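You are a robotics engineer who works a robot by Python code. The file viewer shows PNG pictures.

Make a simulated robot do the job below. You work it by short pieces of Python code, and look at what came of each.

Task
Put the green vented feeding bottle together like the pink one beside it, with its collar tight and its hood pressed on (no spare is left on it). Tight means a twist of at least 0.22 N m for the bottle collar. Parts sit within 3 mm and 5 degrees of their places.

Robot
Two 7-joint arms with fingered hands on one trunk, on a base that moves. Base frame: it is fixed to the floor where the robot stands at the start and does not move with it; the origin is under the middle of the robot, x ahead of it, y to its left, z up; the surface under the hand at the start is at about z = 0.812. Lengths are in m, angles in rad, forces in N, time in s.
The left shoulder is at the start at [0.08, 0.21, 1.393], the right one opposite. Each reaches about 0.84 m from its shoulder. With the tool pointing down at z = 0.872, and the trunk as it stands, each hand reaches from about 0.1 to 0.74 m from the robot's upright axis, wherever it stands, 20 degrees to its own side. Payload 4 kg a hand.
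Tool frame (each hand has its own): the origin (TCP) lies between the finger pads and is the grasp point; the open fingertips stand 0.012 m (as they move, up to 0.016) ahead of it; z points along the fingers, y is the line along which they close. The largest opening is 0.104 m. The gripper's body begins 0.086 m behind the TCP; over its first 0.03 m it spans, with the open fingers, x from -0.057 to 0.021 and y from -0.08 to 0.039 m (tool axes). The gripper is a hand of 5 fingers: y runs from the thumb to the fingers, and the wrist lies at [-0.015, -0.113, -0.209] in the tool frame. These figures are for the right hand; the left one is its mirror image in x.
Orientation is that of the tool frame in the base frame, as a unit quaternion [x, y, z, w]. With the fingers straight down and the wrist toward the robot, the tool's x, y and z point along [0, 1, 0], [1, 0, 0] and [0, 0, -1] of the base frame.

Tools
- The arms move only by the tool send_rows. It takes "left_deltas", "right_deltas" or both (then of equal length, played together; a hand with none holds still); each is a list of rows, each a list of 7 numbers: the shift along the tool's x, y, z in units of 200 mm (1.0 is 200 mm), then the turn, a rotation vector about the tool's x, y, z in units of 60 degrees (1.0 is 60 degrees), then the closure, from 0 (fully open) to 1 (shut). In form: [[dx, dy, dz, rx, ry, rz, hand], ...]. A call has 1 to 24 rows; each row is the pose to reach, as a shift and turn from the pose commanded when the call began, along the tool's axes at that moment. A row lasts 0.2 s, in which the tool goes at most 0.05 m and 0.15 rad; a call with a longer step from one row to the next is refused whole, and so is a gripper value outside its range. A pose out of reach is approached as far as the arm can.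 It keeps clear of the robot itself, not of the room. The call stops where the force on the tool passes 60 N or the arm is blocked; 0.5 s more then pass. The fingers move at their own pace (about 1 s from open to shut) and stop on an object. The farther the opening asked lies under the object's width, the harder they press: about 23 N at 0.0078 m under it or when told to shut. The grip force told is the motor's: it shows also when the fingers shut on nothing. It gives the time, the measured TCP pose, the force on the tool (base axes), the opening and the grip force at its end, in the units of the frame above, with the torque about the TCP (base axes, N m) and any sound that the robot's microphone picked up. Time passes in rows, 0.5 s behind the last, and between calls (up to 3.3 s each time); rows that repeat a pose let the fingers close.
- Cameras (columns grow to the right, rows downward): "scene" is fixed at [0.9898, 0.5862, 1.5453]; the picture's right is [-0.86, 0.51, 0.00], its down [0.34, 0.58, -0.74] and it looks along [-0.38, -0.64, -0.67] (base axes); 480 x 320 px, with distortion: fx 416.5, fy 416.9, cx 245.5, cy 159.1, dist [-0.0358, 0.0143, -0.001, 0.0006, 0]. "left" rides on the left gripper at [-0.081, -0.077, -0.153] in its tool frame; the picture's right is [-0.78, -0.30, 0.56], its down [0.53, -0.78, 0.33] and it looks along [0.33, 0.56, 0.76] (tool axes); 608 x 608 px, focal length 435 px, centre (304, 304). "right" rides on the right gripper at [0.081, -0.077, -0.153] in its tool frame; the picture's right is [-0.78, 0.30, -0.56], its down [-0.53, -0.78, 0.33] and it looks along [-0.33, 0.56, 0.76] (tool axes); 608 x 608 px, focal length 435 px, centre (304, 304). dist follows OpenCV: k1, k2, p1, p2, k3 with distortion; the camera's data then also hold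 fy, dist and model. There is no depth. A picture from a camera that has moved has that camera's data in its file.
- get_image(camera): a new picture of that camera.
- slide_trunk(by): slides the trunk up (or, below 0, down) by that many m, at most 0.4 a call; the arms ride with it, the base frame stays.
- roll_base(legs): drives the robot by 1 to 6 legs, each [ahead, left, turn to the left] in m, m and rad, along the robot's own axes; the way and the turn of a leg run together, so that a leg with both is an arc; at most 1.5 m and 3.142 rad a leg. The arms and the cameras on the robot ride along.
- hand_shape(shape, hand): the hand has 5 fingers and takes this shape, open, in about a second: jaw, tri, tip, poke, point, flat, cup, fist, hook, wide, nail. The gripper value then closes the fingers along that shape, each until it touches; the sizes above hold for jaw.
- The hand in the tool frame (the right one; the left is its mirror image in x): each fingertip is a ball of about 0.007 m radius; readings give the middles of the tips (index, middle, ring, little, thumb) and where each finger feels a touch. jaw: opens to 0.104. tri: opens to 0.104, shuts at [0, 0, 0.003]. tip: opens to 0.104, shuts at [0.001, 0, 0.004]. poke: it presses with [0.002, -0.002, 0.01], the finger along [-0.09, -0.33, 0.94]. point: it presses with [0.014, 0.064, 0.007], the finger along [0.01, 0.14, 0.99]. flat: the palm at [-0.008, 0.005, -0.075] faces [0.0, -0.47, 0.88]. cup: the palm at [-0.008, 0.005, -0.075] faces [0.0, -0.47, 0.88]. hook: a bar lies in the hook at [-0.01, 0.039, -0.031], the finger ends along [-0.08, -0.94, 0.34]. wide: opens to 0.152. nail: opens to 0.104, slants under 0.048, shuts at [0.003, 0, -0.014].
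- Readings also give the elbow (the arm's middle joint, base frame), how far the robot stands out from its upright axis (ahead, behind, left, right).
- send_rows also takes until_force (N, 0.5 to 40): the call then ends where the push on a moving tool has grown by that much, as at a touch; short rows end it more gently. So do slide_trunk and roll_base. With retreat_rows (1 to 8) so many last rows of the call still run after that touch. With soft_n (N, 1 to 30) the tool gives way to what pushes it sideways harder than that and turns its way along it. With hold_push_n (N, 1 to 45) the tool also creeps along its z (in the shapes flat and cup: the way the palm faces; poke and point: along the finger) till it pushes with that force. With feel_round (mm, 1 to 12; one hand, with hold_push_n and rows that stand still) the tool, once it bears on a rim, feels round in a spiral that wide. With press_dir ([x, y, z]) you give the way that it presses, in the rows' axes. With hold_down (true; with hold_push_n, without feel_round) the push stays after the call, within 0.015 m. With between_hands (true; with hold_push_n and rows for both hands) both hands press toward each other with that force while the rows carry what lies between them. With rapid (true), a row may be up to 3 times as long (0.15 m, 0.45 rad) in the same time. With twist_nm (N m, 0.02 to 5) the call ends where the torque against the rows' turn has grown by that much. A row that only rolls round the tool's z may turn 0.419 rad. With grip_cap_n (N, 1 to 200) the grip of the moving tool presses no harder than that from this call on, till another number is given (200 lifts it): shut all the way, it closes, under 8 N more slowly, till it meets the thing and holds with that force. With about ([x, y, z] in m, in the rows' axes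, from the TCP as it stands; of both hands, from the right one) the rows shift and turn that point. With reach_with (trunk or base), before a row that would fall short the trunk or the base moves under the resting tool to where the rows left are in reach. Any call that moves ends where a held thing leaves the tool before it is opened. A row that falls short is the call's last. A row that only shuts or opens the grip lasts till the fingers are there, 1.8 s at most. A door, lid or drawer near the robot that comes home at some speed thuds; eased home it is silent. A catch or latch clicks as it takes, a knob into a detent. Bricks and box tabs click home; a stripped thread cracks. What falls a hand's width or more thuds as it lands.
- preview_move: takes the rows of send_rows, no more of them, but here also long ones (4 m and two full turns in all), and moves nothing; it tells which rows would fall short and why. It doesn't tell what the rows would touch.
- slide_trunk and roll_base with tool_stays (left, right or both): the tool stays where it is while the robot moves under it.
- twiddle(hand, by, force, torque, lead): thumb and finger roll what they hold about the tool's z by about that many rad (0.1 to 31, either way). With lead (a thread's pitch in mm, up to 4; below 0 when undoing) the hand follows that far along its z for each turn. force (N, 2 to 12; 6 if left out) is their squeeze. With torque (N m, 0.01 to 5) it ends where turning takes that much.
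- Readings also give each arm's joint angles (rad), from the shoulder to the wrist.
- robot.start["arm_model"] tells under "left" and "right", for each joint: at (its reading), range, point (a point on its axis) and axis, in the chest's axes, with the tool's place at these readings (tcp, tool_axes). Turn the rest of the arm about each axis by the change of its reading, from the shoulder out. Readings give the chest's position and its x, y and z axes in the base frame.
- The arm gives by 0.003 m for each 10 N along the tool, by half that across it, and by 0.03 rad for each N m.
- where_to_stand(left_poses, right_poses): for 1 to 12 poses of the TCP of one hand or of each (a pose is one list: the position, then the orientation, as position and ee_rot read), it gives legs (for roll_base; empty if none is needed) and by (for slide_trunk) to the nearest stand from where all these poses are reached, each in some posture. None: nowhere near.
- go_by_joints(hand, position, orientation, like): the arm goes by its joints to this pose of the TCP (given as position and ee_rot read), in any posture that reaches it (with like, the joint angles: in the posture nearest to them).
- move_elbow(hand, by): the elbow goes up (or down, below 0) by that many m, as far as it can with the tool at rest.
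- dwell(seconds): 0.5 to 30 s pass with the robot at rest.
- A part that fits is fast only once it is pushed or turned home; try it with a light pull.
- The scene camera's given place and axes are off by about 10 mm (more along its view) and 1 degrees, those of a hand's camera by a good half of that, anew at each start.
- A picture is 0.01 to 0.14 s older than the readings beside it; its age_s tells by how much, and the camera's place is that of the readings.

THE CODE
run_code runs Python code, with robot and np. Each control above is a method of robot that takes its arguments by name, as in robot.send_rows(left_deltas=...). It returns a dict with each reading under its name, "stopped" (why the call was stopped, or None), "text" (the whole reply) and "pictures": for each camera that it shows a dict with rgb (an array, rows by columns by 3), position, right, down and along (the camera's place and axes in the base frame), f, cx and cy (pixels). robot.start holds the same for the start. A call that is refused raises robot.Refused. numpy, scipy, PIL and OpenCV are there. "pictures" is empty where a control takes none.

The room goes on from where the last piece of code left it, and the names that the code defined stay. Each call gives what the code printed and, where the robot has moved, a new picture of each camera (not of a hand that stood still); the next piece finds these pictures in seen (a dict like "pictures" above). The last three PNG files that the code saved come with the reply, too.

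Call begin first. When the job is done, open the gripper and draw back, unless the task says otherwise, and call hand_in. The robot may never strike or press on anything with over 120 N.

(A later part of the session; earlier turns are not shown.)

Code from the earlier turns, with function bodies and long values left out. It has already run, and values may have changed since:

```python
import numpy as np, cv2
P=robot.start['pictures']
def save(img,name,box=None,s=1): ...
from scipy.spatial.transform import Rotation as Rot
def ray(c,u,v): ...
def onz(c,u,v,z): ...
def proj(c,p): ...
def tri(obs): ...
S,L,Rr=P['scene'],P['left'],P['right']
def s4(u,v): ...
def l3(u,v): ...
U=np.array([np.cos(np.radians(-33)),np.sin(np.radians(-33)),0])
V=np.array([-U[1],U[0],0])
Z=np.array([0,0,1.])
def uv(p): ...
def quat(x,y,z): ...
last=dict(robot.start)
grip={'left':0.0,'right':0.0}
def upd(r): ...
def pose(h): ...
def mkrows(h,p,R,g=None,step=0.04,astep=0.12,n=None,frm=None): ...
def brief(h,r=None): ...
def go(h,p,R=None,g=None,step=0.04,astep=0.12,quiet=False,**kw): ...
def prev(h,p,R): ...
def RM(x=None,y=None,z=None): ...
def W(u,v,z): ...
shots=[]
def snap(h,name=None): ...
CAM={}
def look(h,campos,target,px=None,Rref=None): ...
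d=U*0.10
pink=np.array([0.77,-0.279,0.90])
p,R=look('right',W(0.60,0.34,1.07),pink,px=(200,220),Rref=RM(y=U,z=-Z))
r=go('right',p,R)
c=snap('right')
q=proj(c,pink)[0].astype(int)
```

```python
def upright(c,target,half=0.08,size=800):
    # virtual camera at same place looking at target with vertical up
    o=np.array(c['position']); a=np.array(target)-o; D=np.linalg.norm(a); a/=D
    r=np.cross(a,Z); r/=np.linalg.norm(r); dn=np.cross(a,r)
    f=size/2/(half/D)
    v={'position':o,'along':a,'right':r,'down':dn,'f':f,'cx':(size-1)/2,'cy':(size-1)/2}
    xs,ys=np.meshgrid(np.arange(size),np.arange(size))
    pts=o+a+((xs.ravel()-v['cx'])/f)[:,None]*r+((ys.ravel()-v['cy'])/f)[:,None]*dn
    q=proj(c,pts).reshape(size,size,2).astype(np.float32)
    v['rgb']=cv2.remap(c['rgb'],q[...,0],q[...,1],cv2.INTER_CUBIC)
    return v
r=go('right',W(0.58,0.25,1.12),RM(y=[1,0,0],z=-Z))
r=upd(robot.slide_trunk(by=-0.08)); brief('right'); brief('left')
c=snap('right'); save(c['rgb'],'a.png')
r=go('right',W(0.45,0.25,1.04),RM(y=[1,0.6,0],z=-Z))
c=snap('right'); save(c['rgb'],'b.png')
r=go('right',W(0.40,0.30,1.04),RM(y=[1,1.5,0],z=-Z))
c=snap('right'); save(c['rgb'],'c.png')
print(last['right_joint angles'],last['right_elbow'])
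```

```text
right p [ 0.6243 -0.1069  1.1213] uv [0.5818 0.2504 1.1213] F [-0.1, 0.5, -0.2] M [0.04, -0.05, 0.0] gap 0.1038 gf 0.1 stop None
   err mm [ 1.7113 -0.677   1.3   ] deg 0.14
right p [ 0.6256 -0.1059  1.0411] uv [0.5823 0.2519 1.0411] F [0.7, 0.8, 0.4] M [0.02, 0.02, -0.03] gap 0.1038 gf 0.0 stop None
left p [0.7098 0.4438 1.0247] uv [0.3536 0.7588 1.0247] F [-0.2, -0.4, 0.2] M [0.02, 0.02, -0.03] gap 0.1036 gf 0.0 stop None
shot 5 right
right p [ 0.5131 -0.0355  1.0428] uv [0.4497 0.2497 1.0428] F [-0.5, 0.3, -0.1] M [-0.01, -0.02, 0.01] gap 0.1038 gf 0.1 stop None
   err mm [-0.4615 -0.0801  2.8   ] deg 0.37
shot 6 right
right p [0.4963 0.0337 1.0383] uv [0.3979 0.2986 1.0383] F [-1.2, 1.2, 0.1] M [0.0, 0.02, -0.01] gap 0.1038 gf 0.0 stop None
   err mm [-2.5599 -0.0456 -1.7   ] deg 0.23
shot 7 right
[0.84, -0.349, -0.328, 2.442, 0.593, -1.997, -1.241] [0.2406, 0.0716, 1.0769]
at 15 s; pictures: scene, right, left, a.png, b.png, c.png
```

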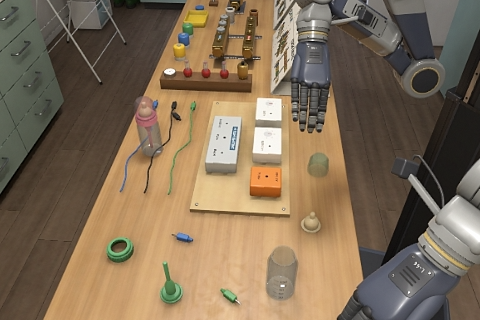

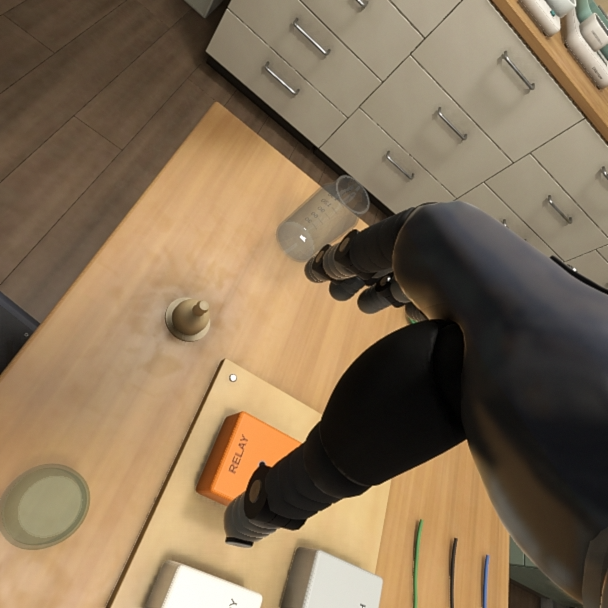

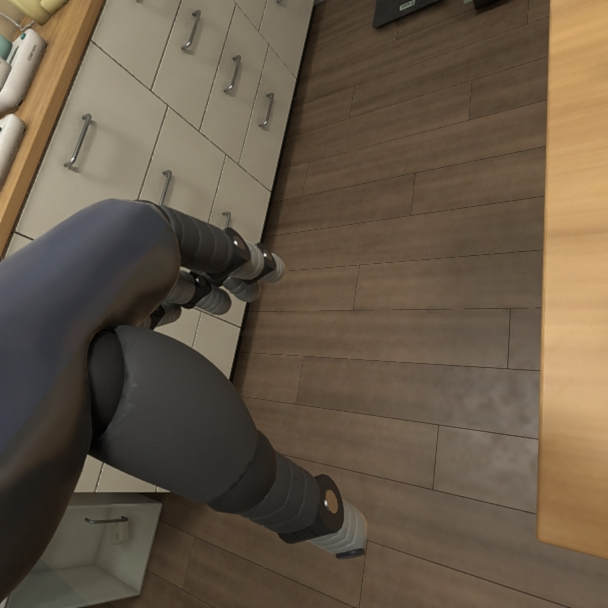

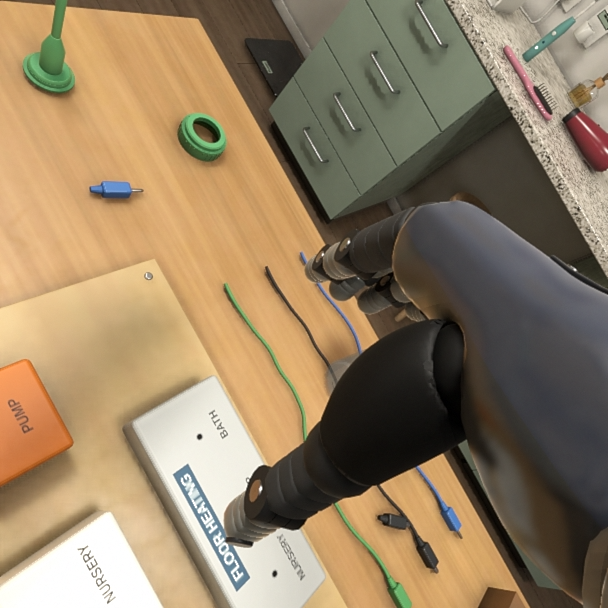

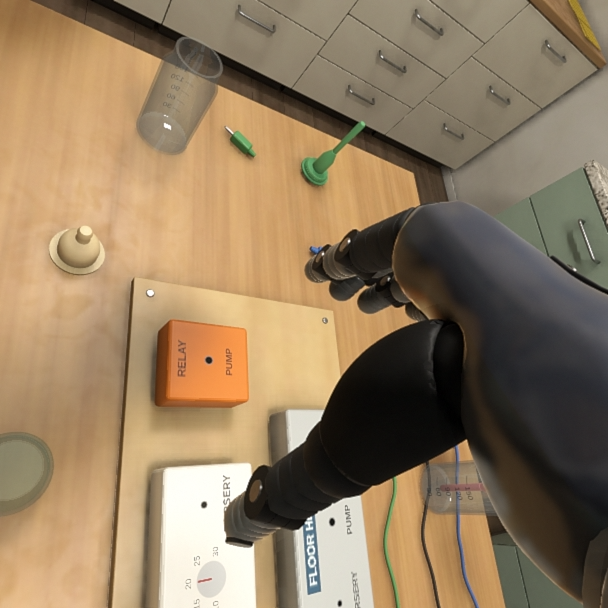

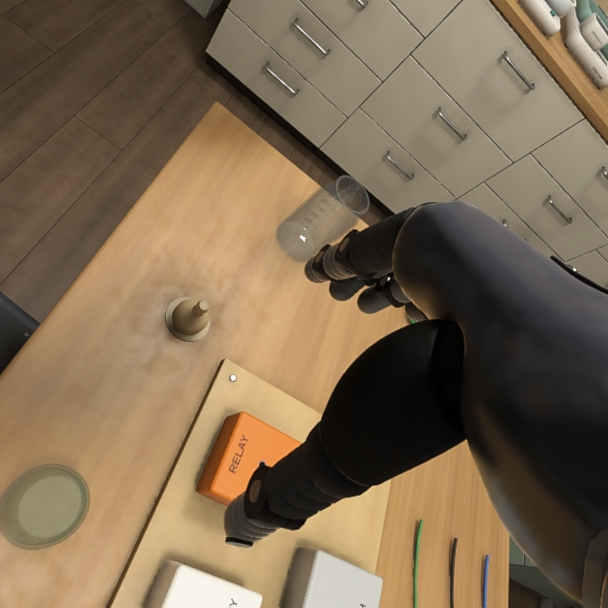

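```python
r=go('right',W(0.58,0.42,1.04),RM(y=[1,0.5,0],z=-Z))
c=snap('right'); save(c['rgb'],'a.png')
r=go('right',W(0.76,0.45,1.0),RM(y=[1,0.2,0],z=-Z+0.2*U))
c=snap('right'); save(c['rgb'],'b.png')
print(last['right_joint angles'],last['right_elbow'])
r=go('right',W(0.62,0.36,1.0),RM(y=[1,0.9,0],z=-Z+0.5*V+0.3*U))
c=snap('right')
print(last['right_joint angles'],last['right_elbow'])
```

```text
right p [0.7166 0.0352 1.0384] uv [0.5818 0.4198 1.0384] F [0.2, 0.4, -1.1] M [-0.03, -0.02, -0.04] gap 0.1038 gf 0.0 stop None
   err mm [ 1.4227 -1.151  -1.6   ] deg 0.27
shot 8 right
right p [ 0.8825 -0.0341  1.001 ] uv [0.7587 0.452  1.001 ] F [-0.1, 0.4, 0.3] M [0.02, 0.0, 0.03] gap 0.1038 gf 0.0 stop None
   err mm [0.0228 2.4239 1.    ] deg 0.22
shot 9 right
[0.463, 0.585, -0.576, 1.354, 0.267, -1.049, -0.124] [0.4577, -0.0933, 1.0956]
right p [ 0.7178 -0.0372  1.0002] uv [0.6223 0.3597 1.0002] F [0.1, -0.1, 0.1] M [0.01, -0.01, -0.01] gap 0.1038 gf 0.0 stop None
   err mm [ 1.7542 -1.4452  0.2   ] deg 0.19
shot 10 right
[0.998, 0.037, -0.435, 1.731, 1.101, -1.346, -1.424] [0.3171, -0.0152, 1.0509]
at 21 s; pictures: scene, right, a.png, b.png
```

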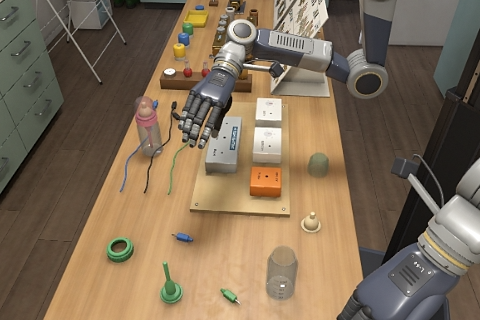

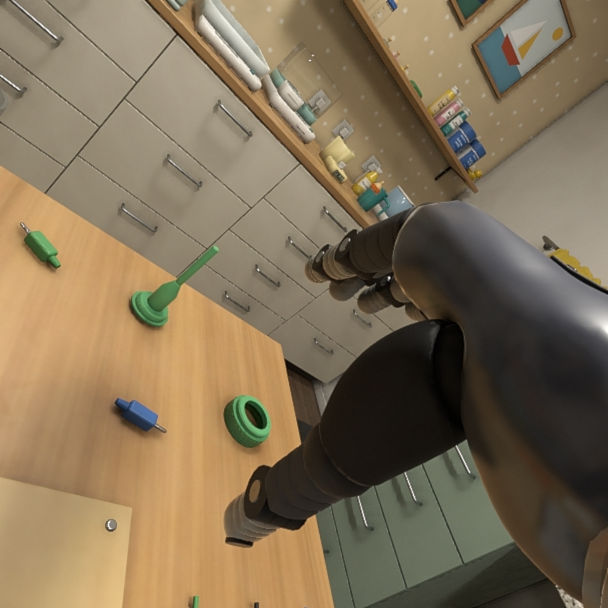

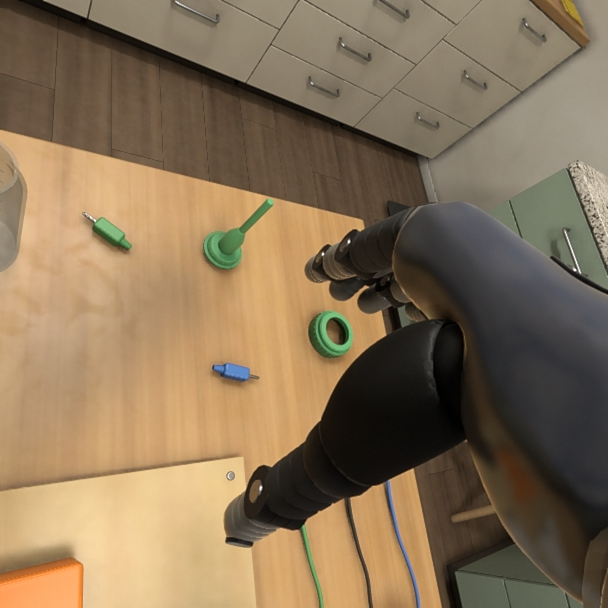

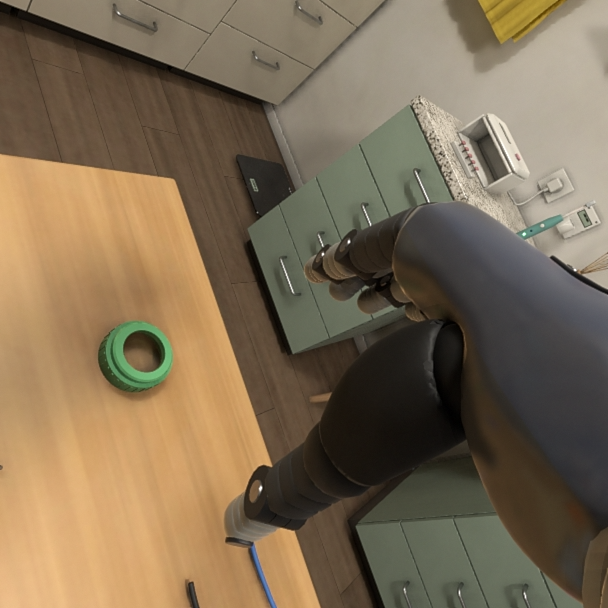

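```python
r=go('right',W(0.58,0.26,1.08),RM(y=[1,0,0],z=-Z))
print(uv(np.array(last['right_elbow'])))
r=go('left',W(0.45,0.66,1.04),RM(y=[1,-0.3,0],z=-Z))
c=snap('left'); save(c['rgb'],'a.png')
r=go('left',W(0.60,0.66,1.02),RM(y=[1,-0.9,0],z=-Z))
c=snap('left'); save(c['rgb'],'b.png')
print(last['left_joint angles'],last['left_elbow'])
r=go('left',W(0.50,0.68,1.02),RM(y=[1,-1.8,0],z=-Z-0.3*V))
c=snap('left')
print(last['left_joint angles'],last['left_elbow'])
```

```text
right p [ 0.6262 -0.0988  1.0796] uv [0.579  0.2582 1.0796] F [-0.5, -0.9, -0.1] M [-0.03, 0.0, -0.04] gap 0.1038 gf 0.1 stop None
   err mm [-1.8351 -0.9637 -0.4   ] deg 0.5
[0.3033 0.1452 1.0553]
left p [0.7372 0.3096 1.0409] uv [0.4496 0.6612 1.0409] F [-0.5, -0.1, -0.1] M [0.02, -0.01, 0.01] gap 0.1036 gf 0.1 stop None
   err mm [0.3365 1.165  0.9   ] deg 0.28
shot 11 left
left p [0.8606 0.2268 1.0204] uv [0.5982 0.6589 1.0204] F [-0.2, 0.3, -0.1] M [0.0, 0.03, -0.01] gap 0.1036 gf 0.1 stop None
   err mm [-2.0641  0.0608  0.4   ] deg 0.52
shot 12 left
[-0.054, 0.75, -0.251, 1.15, 0.452, -1.292, -0.433] [0.5202, 0.3995, 1.1194]
left p [0.7905 0.2969 1.0196] uv [0.5013 0.6795 1.0196] F [0.1, 0.4, -1.0] M [0.0, 0.0, 0.03] gap 0.1036 gf 0.0 stop None
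   err mm [ 0.8102 -1.0765 -0.4   ] deg 0.44
shot 13 left
[0.176, 0.649, -0.122, 1.197, 0.873, -1.607, -0.88] [0.4904, 0.4366, 1.1018]
at 28 s; pictures: scene, right, left, a.png, b.png
```

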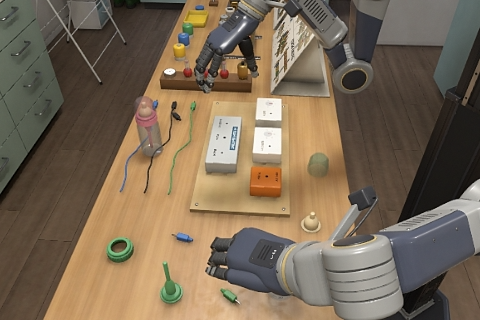

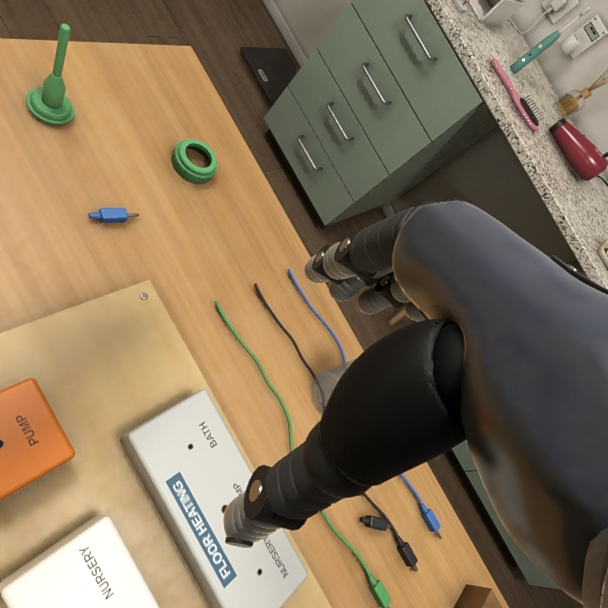

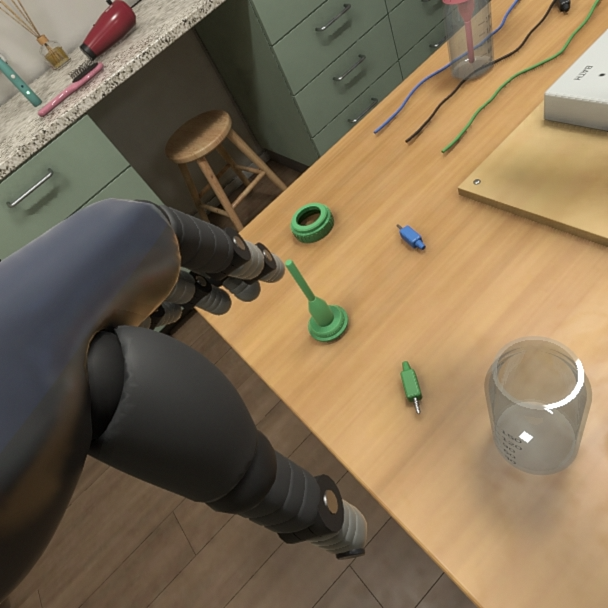

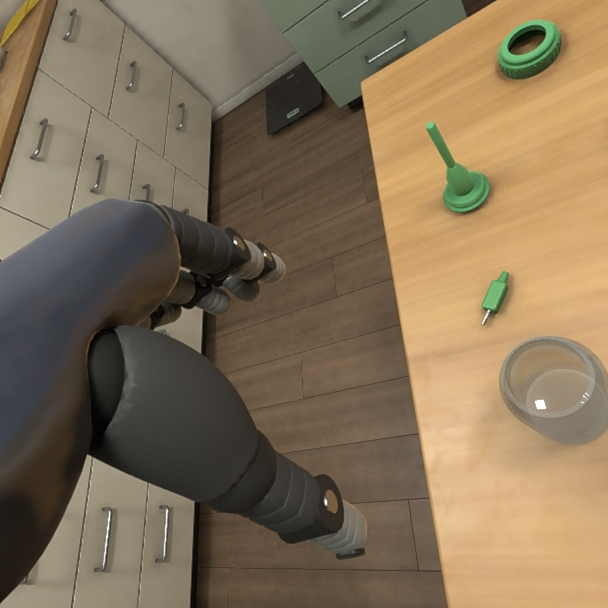

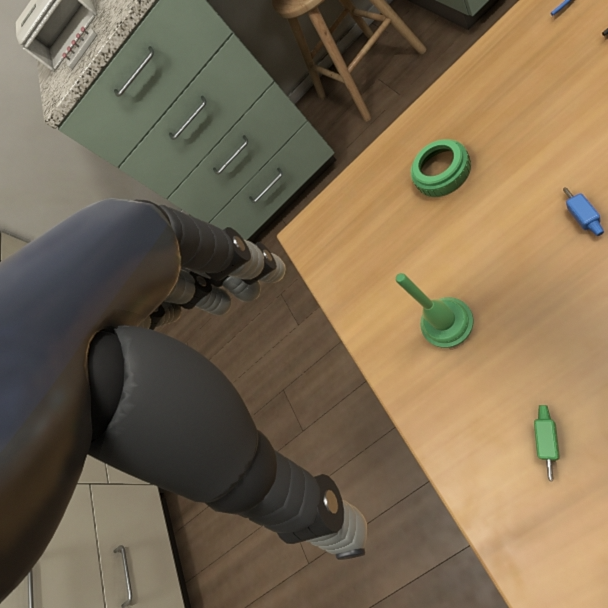

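```python
from scipy.optimize import least_squares
def blob(c,px,kind,rad=45):
    hsv=cv2.cvtColor(c['rgb'],cv2.COLOR_RGB2HSV)
    H,Sa,Va=[hsv[...,i].astype(int) for i in range(3)]
    m={'green':(H>42)&(H<85)&(Sa>80),'blue':(H>95)&(H<125)&(Sa>80)}[kind].astype(np.uint8)
    n,lab,st,cen=cv2.connectedComponentsWithStats(m)
    best=None
    for i in range(1,n):
        if st[i,4]<25: continue
        d=np.linalg.norm(cen[i]-px)
        if d<rad and (best is None or d<best[0]): best=(d,i)
    if best is None: return None
    i=best[1]
    x,y,w,h=st[i,:4]
    if x<=1 or y<=1 or x+w>=m.shape[1]-1 or y+h>=m.shape[0]-1: return None
    return (lab==i).astype(np.uint8)
def hullc(m):
    pts=np.argwhere(m)[:,::-1].astype(np.int32); hl=cv2.convexHull(pts); M=cv2.moments(hl)
    return np.array([M['m10']/M['m00'],M['m01']/M['m00']])
def cen(m): return np.argwhere(m)[:,::-1].mean(0)
X0={'blue':np.array([0.82,0.030,0.815]),'gplug':onz(L,364,167,0.815),'collar':np.array([0.948,-0.003,0.82]),'vtip':np.array([0.899,0.1415,0.913])}
obs=[]
allc=shots+[S]
for i,c in enumerate(allc):
    ii=i if c is not S else 'S'
    for k,kind in [('blue','blue'),('gplug','green'),('collar','green')]:
        q=proj(c,X0[k])[0]
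        if (X0[k]-c['position'])@c['along']<0.05: continue
        m=blob(c,q,kind,30)
        if m is None: continue
        if k=='blue' and i==6: continue
        obs.append((ii,k,hullc(m) if k=='collar' else cen(m)))
    q=proj(c,[0.896,0.142,0.835])[0]; m=blob(c,q,'green',35)
    if m is not None:
        a,b=proj(c,[[0.896,0.142,0.812],[0.896,0.142,0.913]]); e=(b-a)/np.linalg.norm(b-a)
        pts=np.argwhere(m)[:,::-1]; s=pts@e; D=np.linalg.norm(X0['vtip']-c['position']); rr=0.003*435/D
        sel=s>s.max()-2*rr+0.5
        obs.append((ii,'vtip',pts[sel].mean(0)))
man={'s1':{0:(576,33),1:(114,224),2:(233,471),3:(152,535),5:(148,275),6:(325,320),8:(230,475),10:(111,524),13:(476,182)},
     's2':{0:(574,215),6:(150,293),7:(233,377)},
     'ttip':{0:(522,271.5),6:(85,231),7:(203,306)},
     'bath':{1:(152,355),5:(199,436)},
     'pump':{1:(184,413),4:(115,537),6:(332,522)},
     'nurs':{1:(217,472),4:(197,540),5:(274,574),6:(339,603)},
     'c1':{2:(254,192),3:(200,205),5:(198,18),9:(174,179),10:(281,344),11:(361,83),12:(277,236)},
     'c0':{0:(270,375),7:(217,101)}}
manS={'s1':(196.1,203.9),'s2':(283.4,208.6),'ttip':(312.4,212.9),'pump':(224,137.2),'bath':(221.5,152.3),'nurs':(226.5,123)}
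for k,d in man.items():
    for i,q in d.items(): obs.append((i,k,np.array(q,float)))
for k,q in manS.items(): obs.append(('S',k,np.array(q,float)))
names=sorted({o[1] for o in obs})
def C(i): return S if i=='S' else shots[i]
X={k:tri([(C(i),*q) for i,kk,q in obs if kk==k])[0] for k in names}
S0=dict(S)
def fixcam(c,par):
    t,M=CAM[c['hand']]; M2=Rot.from_rotvec(par[3:6]).as_matrix()@M
    d=dict(c); d['position']=c['tp']+c['tR'].apply(t+par[:3]); A=c['tR'].as_matrix()@M2
    d['right'],d['down'],d['along']=A.T; return d
def fixS(par,c=None):
    d=dict(c or S0); d['position']=S0['position']+par[:3]; R=Rot.from_rotvec(par[3:6])
    for k in ['right','down','along']: d[k]=R.apply(S0[k])
    return d
NS=len(shots)
def unpack(x):
    cp={'left':x[0:6],'right':x[6:12],'scene':x[12:18]}
    Xs={k:x[18+3*j:21+3*j] for j,k in enumerate(names)}
    e=x[18+3*len(names):].reshape(-1,6)
    return cp,Xs,e
def res(x,verbose=False):
    cp,Xs,e=unpack(x); cams={'S':fixS(cp['scene'])}
    for i in range(NS):
        c=dict(shots[i]); c['tp']=c['tp']+e[i,:3]; c['tR']=Rot.from_rotvec(e[i,3:])*c['tR']
        cams[i]=fixcam(c,cp[c['hand']])
    out=[]
    for i,k,q in obs:
        rr=proj(cams[i],Xs[k])[0]-q; out+=list(rr/0.7)
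        if verbose and np.linalg.norm(rr)>1.5: print(i,k,rr)
    out+=list(x[0:3]/0.004)+list(x[3:6]/0.007)+list(x[6:9]/0.004)+list(x[9:12]/0.007)+list(x[12:15]/0.01)+list(x[15:18]/0.015)
    for i in range(NS): out+=list(e[i,:3]/(0.0007 if i>2 else 0.002))+list(e[i,3:]/0.002)
    return np.array(out)
x0=np.concatenate([np.zeros(18)]+[X[k] for k in names]+[np.zeros(6*NS)])
sol=least_squares(res,x0,loss='soft_l1',x_scale=0.01)
cp,Xs,e=unpack(sol.x); res(sol.x,True)
print(cp); 
for k in names: print(k,Xs[k],sum(o[1]==k for o in obs))
print(e*1000, np.sqrt(np.mean(sol.fun[:2*len(obs)]**2))*0.7)
cov=np.linalg.inv(sol.jac.T@sol.jac); print(np.sqrt(np.diag(cov))[:18+3*len(names)]*1000)
```

```text
0 vtip [1.0196 1.5765]
2 gplug [-1.5151 -1.2763]
6 gplug [0.6089 1.6608]
8 gplug [ 0.2532 -1.5413]
10 gplug [0.3185 2.4354]
12 gplug [0.3039 1.756 ]
{'left': array([-0.0004, -0.0005,  0.0055,  0.0058,  0.0025, -0.0042]), 'right': array([-0.0042, -0.0023, -0.0046, -0.0056, -0.0016,  0.0055]), 'scene': array([-0.0043, -0.0008,  0.0065,  0.0036,  0.0089,  0.0121])}
bath [ 0.6342 -0.1389  0.8523] 3
blue [0.8169 0.0306 0.81  ] 10
c0 [0.6165 0.419  0.8093] 2
c1 [1.1363 0.0875 0.8001] 7
collar [ 0.9499 -0.0062  0.8118] 11
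gplug [0.797  0.2021 0.808 ] 9
nurs [ 0.5655 -0.2421  0.853 ] 5
pump [ 0.5997 -0.1905  0.8534] 4
s1 [ 0.7536 -0.0404  0.8158] 10
s2 [0.5822 0.0727 0.8176] 4
ttip [0.5486 0.1353 0.8462] 4
vtip [0.8936 0.1417 0.908 ] 10
[[ 2.002  -0.2895 -1.8288  0.1224  0.5793 -0.4051]
 [ 0.4449 -0.1034  0.2087  0.0654 -0.1678 -1.114 ]
 [-0.4924  2.2403  0.7979  0.5615 -0.0782  0.3805]
 [ 0.3237 -0.1093 -0.0548 -0.1214 -0.4845  0.728 ]
 [-0.0456  0.0736 -0.0094  0.0313  0.0697  0.021 ]
 [ 0.0134 -0.0631  0.225   0.182  -0.7948  0.8966]
 [-0.3057  0.1193 -0.1723 -0.1766  0.1043  0.1557]
 [ 0.2815 -0.216   0.0865 -0.9682 -0.2379  0.6088]
 [ 0.2091  0.0518  0.2962  0.8173 -0.4688 -0.863 ]
 [-0.0391 -0.7526 -0.0864 -1.1038  0.3886 -0.5715]
 [-0.3153  0.4194 -0.4202  0.5332  0.9466 -0.4744]
 [-0.1648  0.2061 -0.5369  0.9165  0.3626  0.8312]
 [-0.0842  0.1507  0.3426  0.1975 -0.394   0.2108]
 [-0.0213 -0.1957  0.2618 -1.3619  0.4163 -0.2284]] 0.4968652826360179
[1.7764 1.6675 2.4928 3.6657 3.7517 3.1802 1.537  1.4277 2.1908 3.2808 3.0629 2.6072 6.2597 4.835  6.4383 6.9667 7.0643 4.5298 1.1328 1.0769 3.2821
 1.0678 1.064  2.2537 4.138  5.8114 6.7064 2.6606 1.6889 3.1698 1.3412 1.2549 2.427  1.2303 1.3422 2.4302 0.9287 1.0323 2.6998 0.9251 0.886  2.6859
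 1.024  0.9176 2.2262 1.3271 1.0104 2.8062 1.3726 1.1598 2.8191 1.2684 1.2827 2.2307]
at 28 s; pictures: none, as the robot has not moved
```

```python
def FC(i):
    c=shots[i]; 
    if 'hand' not in c: return fixS(cp['scene'],c)
    if i<len(e):
        c=dict(c); c['tp']=c['tp']+e[i,:3]; c['tR']=Rot.from_rotvec(e[i,3:])*c['tR']
    return fixcam(c,cp[c['hand']])
def ruler(v,xy,z0,z1,dz=0.01,zref=0.0,rr=0.03):
    im=v['rgb'].copy()
    for z in np.arange(z0,z1+1e-6,dz):
        a,b,m=proj(v,[np.r_[xy,z+zref]-v['right']*rr,np.r_[xy,z+zref]+v['right']*rr,np.r_[xy,z+zref]])
        for s in np.arange(-3,4):
            q=m+(b-m)*s/3; cv2.circle(im,tuple(np.round(q).astype(int)),2 if s==0 else 1,(255,0,0),-1)
        cv2.putText(im,'%d'%round(z*1000),tuple(np.round(b+[4,4]).astype(int)),0,0.4,(0,0,255),1)
    return im
ZT=0.805
vent=np.array([0.8936,0.1417]); 
save(np.hstack([ruler(upright(FC(i),np.r_[vent,ZT+0.05],0.06,700),vent,0,0.11,zref=ZT) for i in [10,13]]),'a.png')
col=Xs['collar'][:2]; teat=Xs['ttip'][:2]
save(np.vstack([np.hstack([ruler(upright(FC(i),np.r_[col,ZT+0.01],0.045,500),col,0,0.03,zref=ZT) for i in [9,10,12]]),
 np.hstack([ruler(upright(FC(i),np.r_[teat,ZT+0.02],0.045,500),teat,0,0.05,zref=ZT) for i in [0,6,7]])]),'b.png')
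bot=np.array([0.702,0.237])
save(np.hstack([ruler(upright(FC(i),np.r_[bot,ZT+0.06],0.075,600),bot,0,0.13,zref=ZT) for i in [6,7,13]]),'c.png')
```

```text
at 28 s; pictures: a.png, b.png, c.png
```

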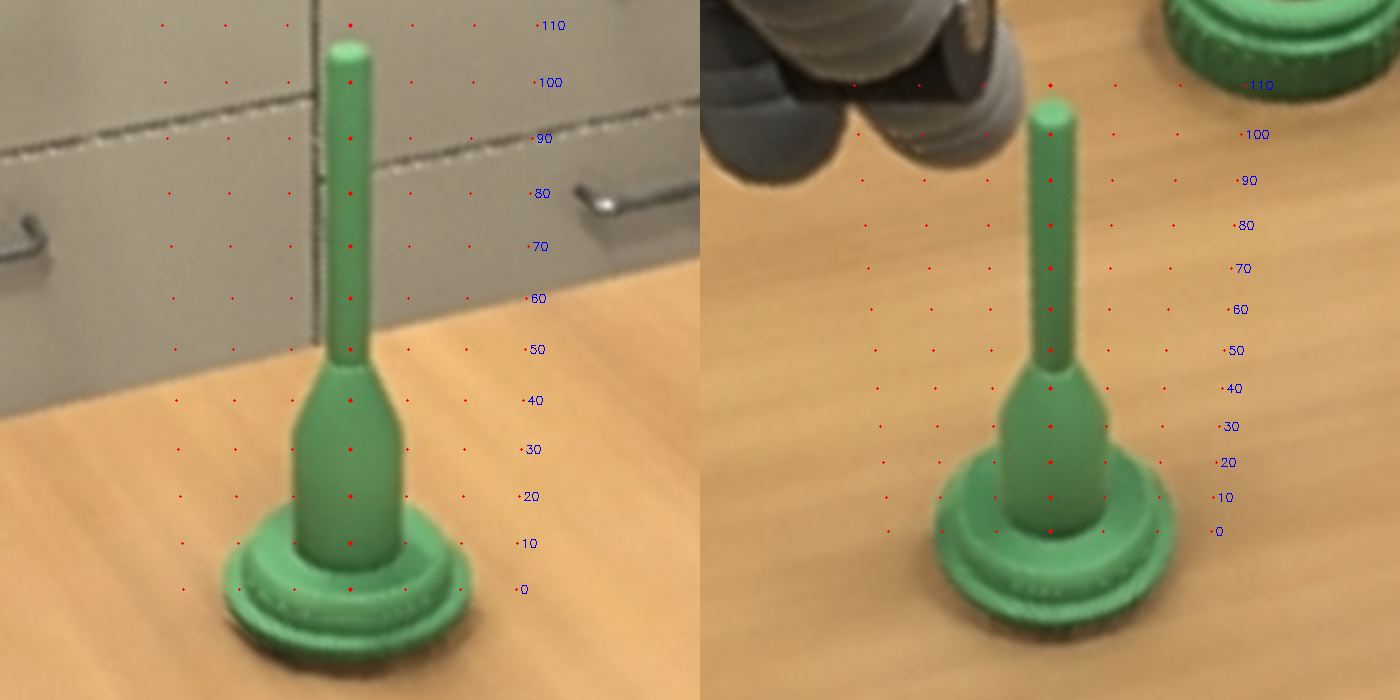

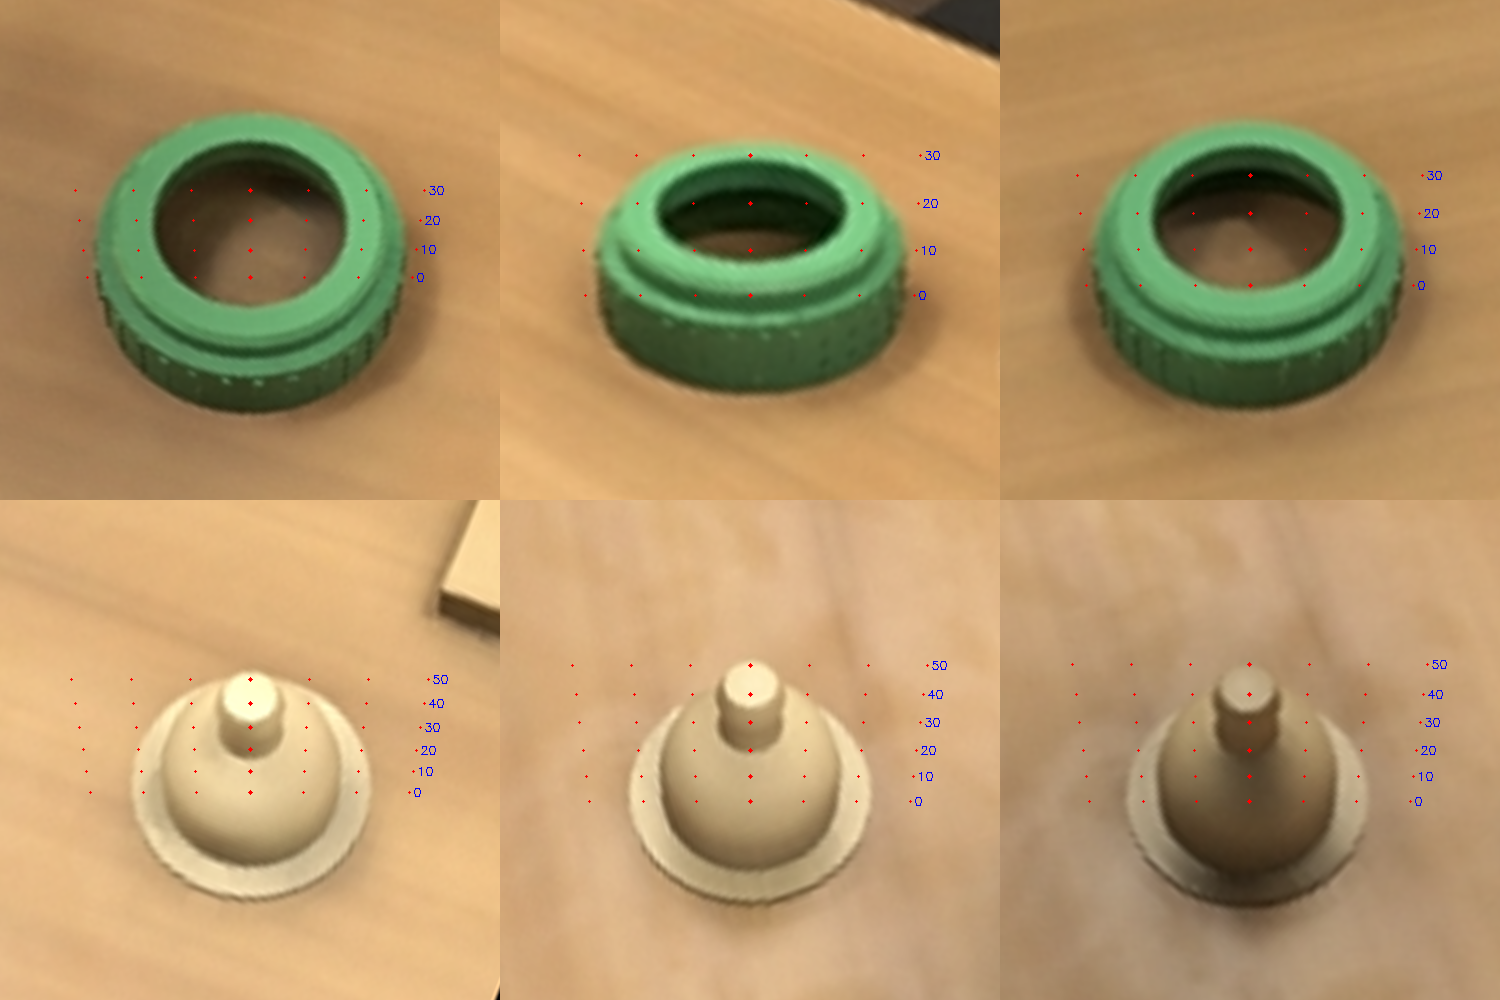

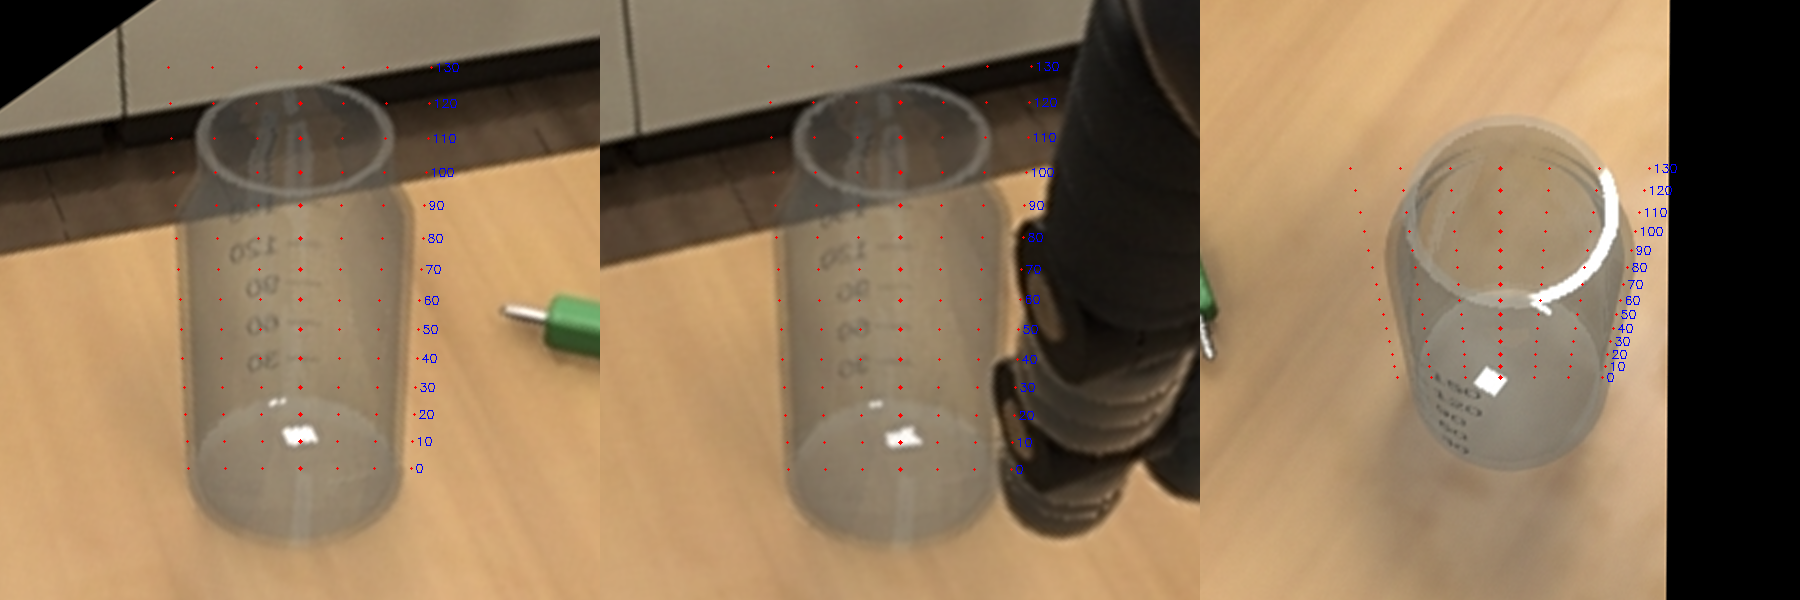

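```python
def setgrip(h,g,n=1,**kw):
    r=upd(robot.send_rows(**{h+'_deltas':[[0,0,0,0,0,0,g]]*n},**kw)); grip[h]=g; return r
def tips(h): 
    p,R=pose(h); return p+R.apply(np.array(last[h+'_fingertips']))
def overlay_tips(c,h,im=None):
    im=c['rgb'].copy() if im is None else im
    for t in tips(h):
        q=proj(c,t)[0]; D=np.linalg.norm(t-c['position'])
        cv2.circle(im,tuple(np.round(q*16).astype(int)),int(16*0.007*c['f']/D),(255,0,0),1,cv2.LINE_AA,4)
    return im
r=go('left',W(0.58,0.66,1.02),RM(y=[1,-0.5,0],z=-Z))
for h in ['left','right']:
    r=upd(robot.hand_shape(shape='tri',hand=h)); print(h,r[h+'_fingertips'],r[h+'_finger_gap'])
ims=[]
for g in [0.3,0.55,0.8]:
    r=upd(robot.send_rows(left_deltas=[[0,0,0,0,0,0,g]],right_deltas=[[0,0,0,0,0,0,g]])); grip['left']=grip['right']=g
    for h in ['left','right']: print(g,h,r[h+'_fingertips'],r[h+'_finger_gap'])
    if g>0.5:
        row=[]
        for h in ['left','right']:
            snap(h); c=FC(len(shots)-1); row.append(overlay_tips(c,h)[220:560,140:480])
        ims.append(np.hstack(row))
save(np.vstack(ims),'a.png',None,2)
```

```text
left p [0.8447 0.2374 1.0186] uv [0.5791 0.6592 1.0186] F [0.0, 0.2, -0.3] M [0.02, 0.02, 0.0] gap 0.1036 gf 0.1 stop None
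   err mm [-1.1907 -0.2319 -1.4   ] deg 0.27
left [[-0.0079, 0.0581, 0.0021], [0.009, 0.0596, 0.0046], [0.0253, -0.0073, -0.0526], [0.037, -0.0087, -0.0557], [-0.0008, -0.0586, 0.0028]] 0.1021
right [[0.0083, 0.0576, 0.003], [-0.0093, 0.0595, 0.0044], [-0.0255, -0.0073, -0.0529], [-0.0367, -0.009, -0.0562], [0.0005, -0.0596, 0.0024]] 0.1021
0.3 left [[-0.0087, 0.0416, 0.0039], [0.0092, 0.0442, 0.0044], [0.0245, -0.0069, -0.056], [0.037, -0.0082, -0.0618], [-0.0001, -0.0422, 0.0033]] 0.0702
0.3 right [[0.0098, 0.0426, 0.0042], [-0.0094, 0.0446, 0.004], [-0.0248, -0.006, -0.0564], [-0.0352, -0.0075, -0.0622], [-0.0001, -0.042, 0.0028]] 0.0702
0.55 left [[-0.0095, 0.029, 0.0034], [0.0092, 0.0299, 0.004], [0.0245, -0.0069, -0.056], [0.0359, -0.0075, -0.0624], [0.0008, -0.0286, 0.0024]] 0.0437
0.55 right [[0.0086, 0.0293, 0.0039], [-0.0079, 0.0289, 0.004], [-0.0248, -0.006, -0.0564], [-0.0352, -0.0075, -0.0622], [-0.0005, -0.0278, 0.0032]] 0.0434
shot 14 left
shot 15 right
0.8 left [[-0.008, 0.0168, 0.0036], [0.0093, 0.0167, 0.0035], [0.0245, -0.0069, -0.056], [0.0366, -0.0075, -0.062], [0.0001, -0.0166, 0.0019]] 0.0214
0.8 right [[0.0086, 0.018, 0.0039], [-0.0088, 0.0171, 0.0042], [-0.0248, -0.006, -0.0564], [-0.0366, -0.0075, -0.062], [0.0002, -0.0165, 0.0035]] 0.0176
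shot 16 left
shot 17 right
at 35 s; pictures: scene, right, left, a.png
```

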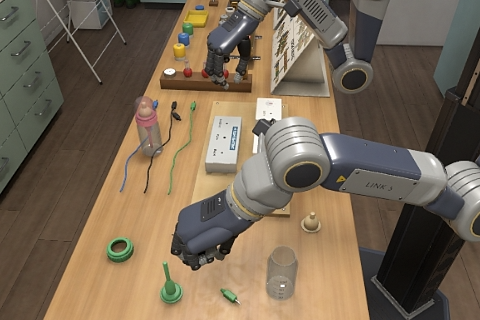

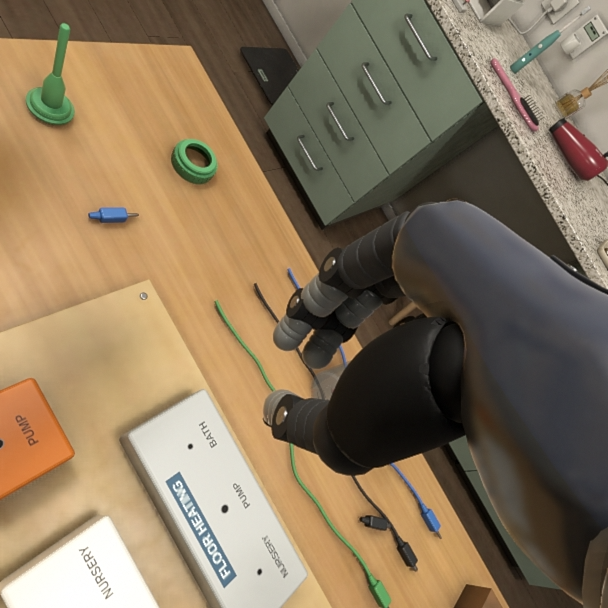

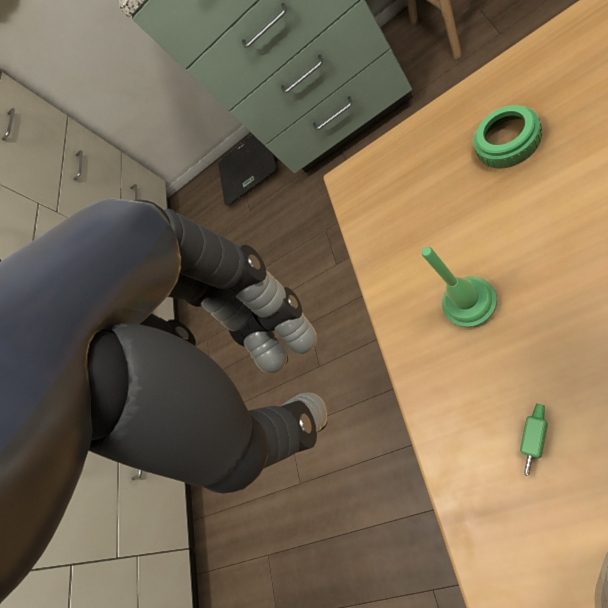

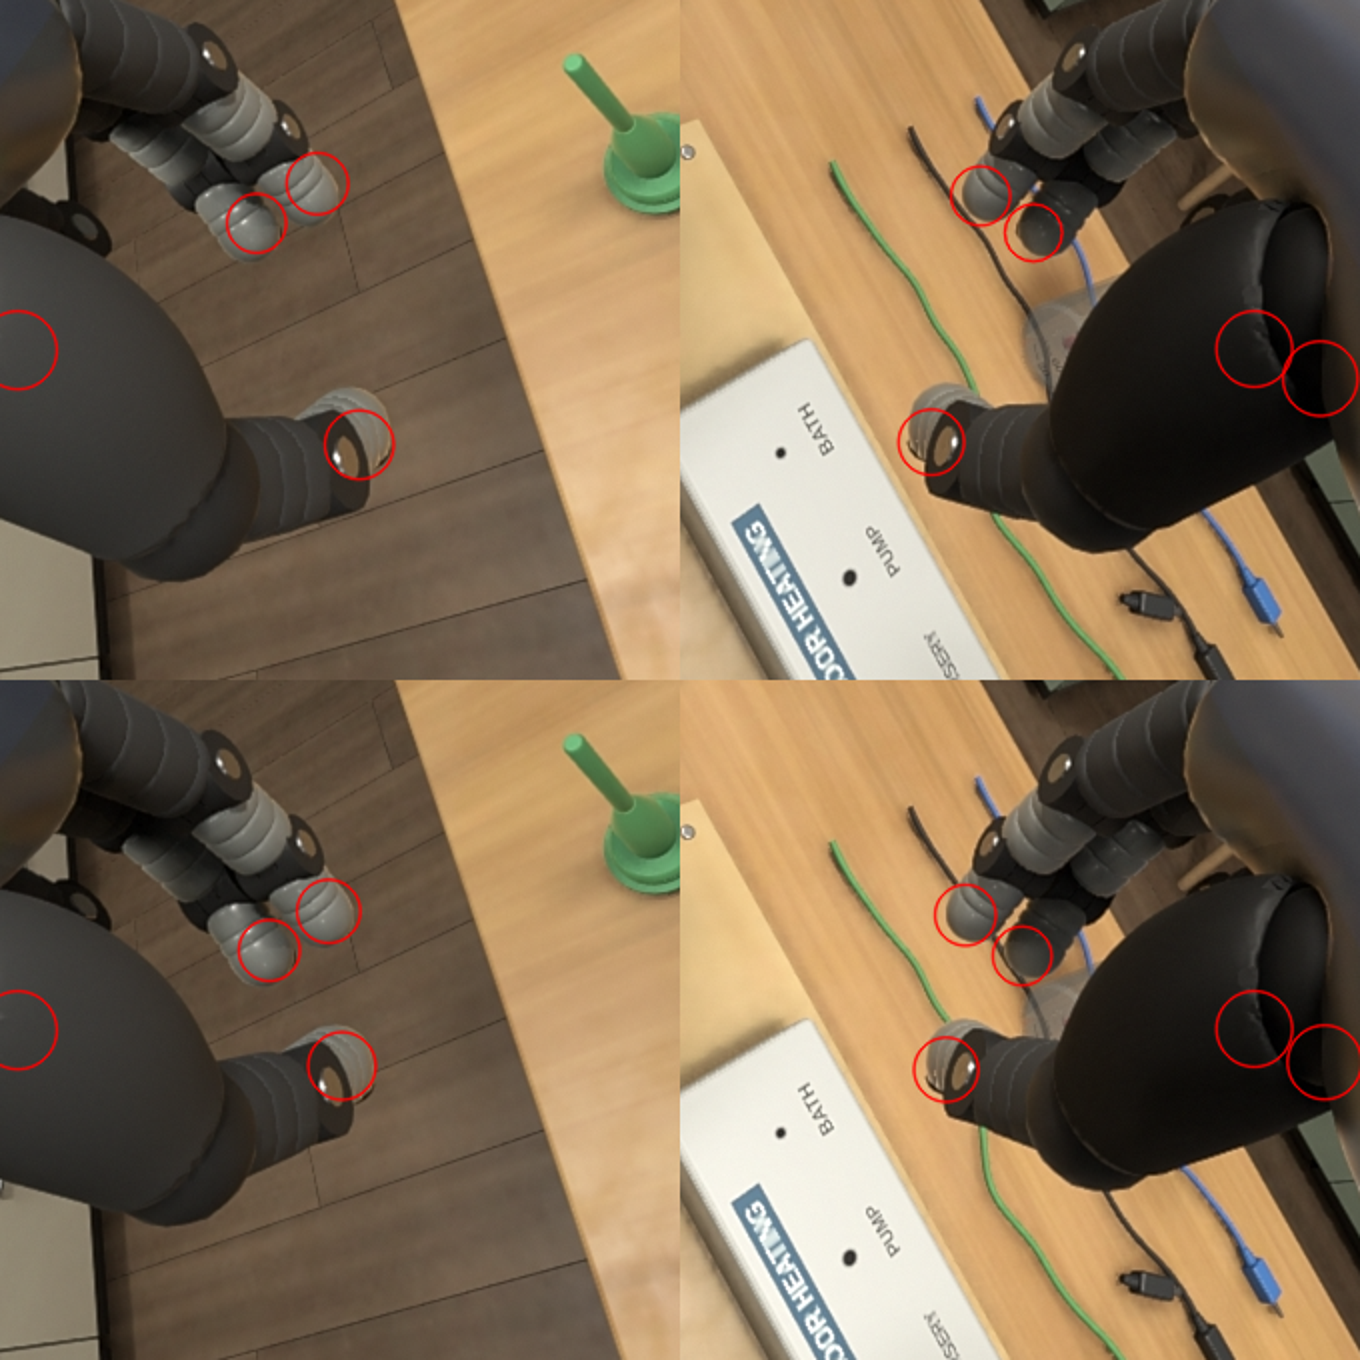

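```python
def goi(h,p,R=None,tol=0.0012,n=2,**kw):
    R=pose(h)[1] if R is None else R
    r=go(h,p,R,quiet=True,**kw)
    for k in range(n):
        pp,RR=pose(h)
        if r['stopped'] or (np.linalg.norm(pp-p)<tol and (RR.inv()*R).magnitude()<0.007): break
        r=go(h,p,R,quiet=True,**kw)
    brief(h,r); pp,RR=pose(h); print('   err mm',(pp-np.array(p))*1000,'deg',np.degrees((RR.inv()*R).magnitude()).round(2))
    return r
r=go('left',W(0.50,0.76,1.12),RM(y=[1,-0.3,0],z=-Z))
r=go('right',W(0.56,0.38,1.12),RM(y=[1,0,0],z=-Z))
r=upd(robot.slide_trunk(by=-0.08)); print(r['chest position'],uv(np.array(r['right_elbow'])),uv(np.array(r['left_elbow'])))
r=go('right',W(0.57,0.47,0.95),RM(y=[1,-0.2,0],z=-Z))
print(uv(np.array(r['right_elbow'])))
c=snap('right')
r=goi('right',W(0.57,0.47,0.84),RM(y=[1,-0.2,0],z=-Z))
print(uv(np.array(r['right_elbow'])))
```

```text
left p [0.8334 0.3654 1.1212] uv [0.4999 0.7604 1.1212] F [0.5, -0.4, 0.1] M [-0.02, 0.03, 0.02] gap 0.0224 gf 0.1 stop None
   err mm [0.139  0.3299 1.2   ] deg 0.38
right p [0.6772 0.012  1.1193] uv [0.5614 0.3789 1.1193] F [-0.2, -0.5, 0.2] M [-0.03, 0.0, 0.0] gap 0.0213 gf 0.0 stop None
   err mm [ 0.5816 -1.697  -0.7   ] deg 0.36
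[0.2513, 0.1957, 1.2735] [0.4017 0.1537 0.9989] [0.1965 0.6477 1.0401]
right p [0.7347 0.0851 0.9499] uv [0.5698 0.4715 0.9499] F [0.1, -0.5, 0.3] M [0.01, 0.0, 0.01] gap 0.0213 gf 0.0 stop None
   err mm [ 0.6774  1.3691 -0.1   ] deg 0.36
[0.3907 0.1793 0.9943]
shot 18 right
right p [0.7336 0.0847 0.8403] uv [0.5691 0.4706 0.8403] F [-0.5, 0.1, 0.0] M [-0.05, 0.02, 0.02] gap 0.0213 gf 0.0 stop None
   err mm [-0.4226  0.9691  0.3   ] deg 0.29
[0.3263 0.1589 0.9743]
at 43 s; pictures: scene, right, left
```

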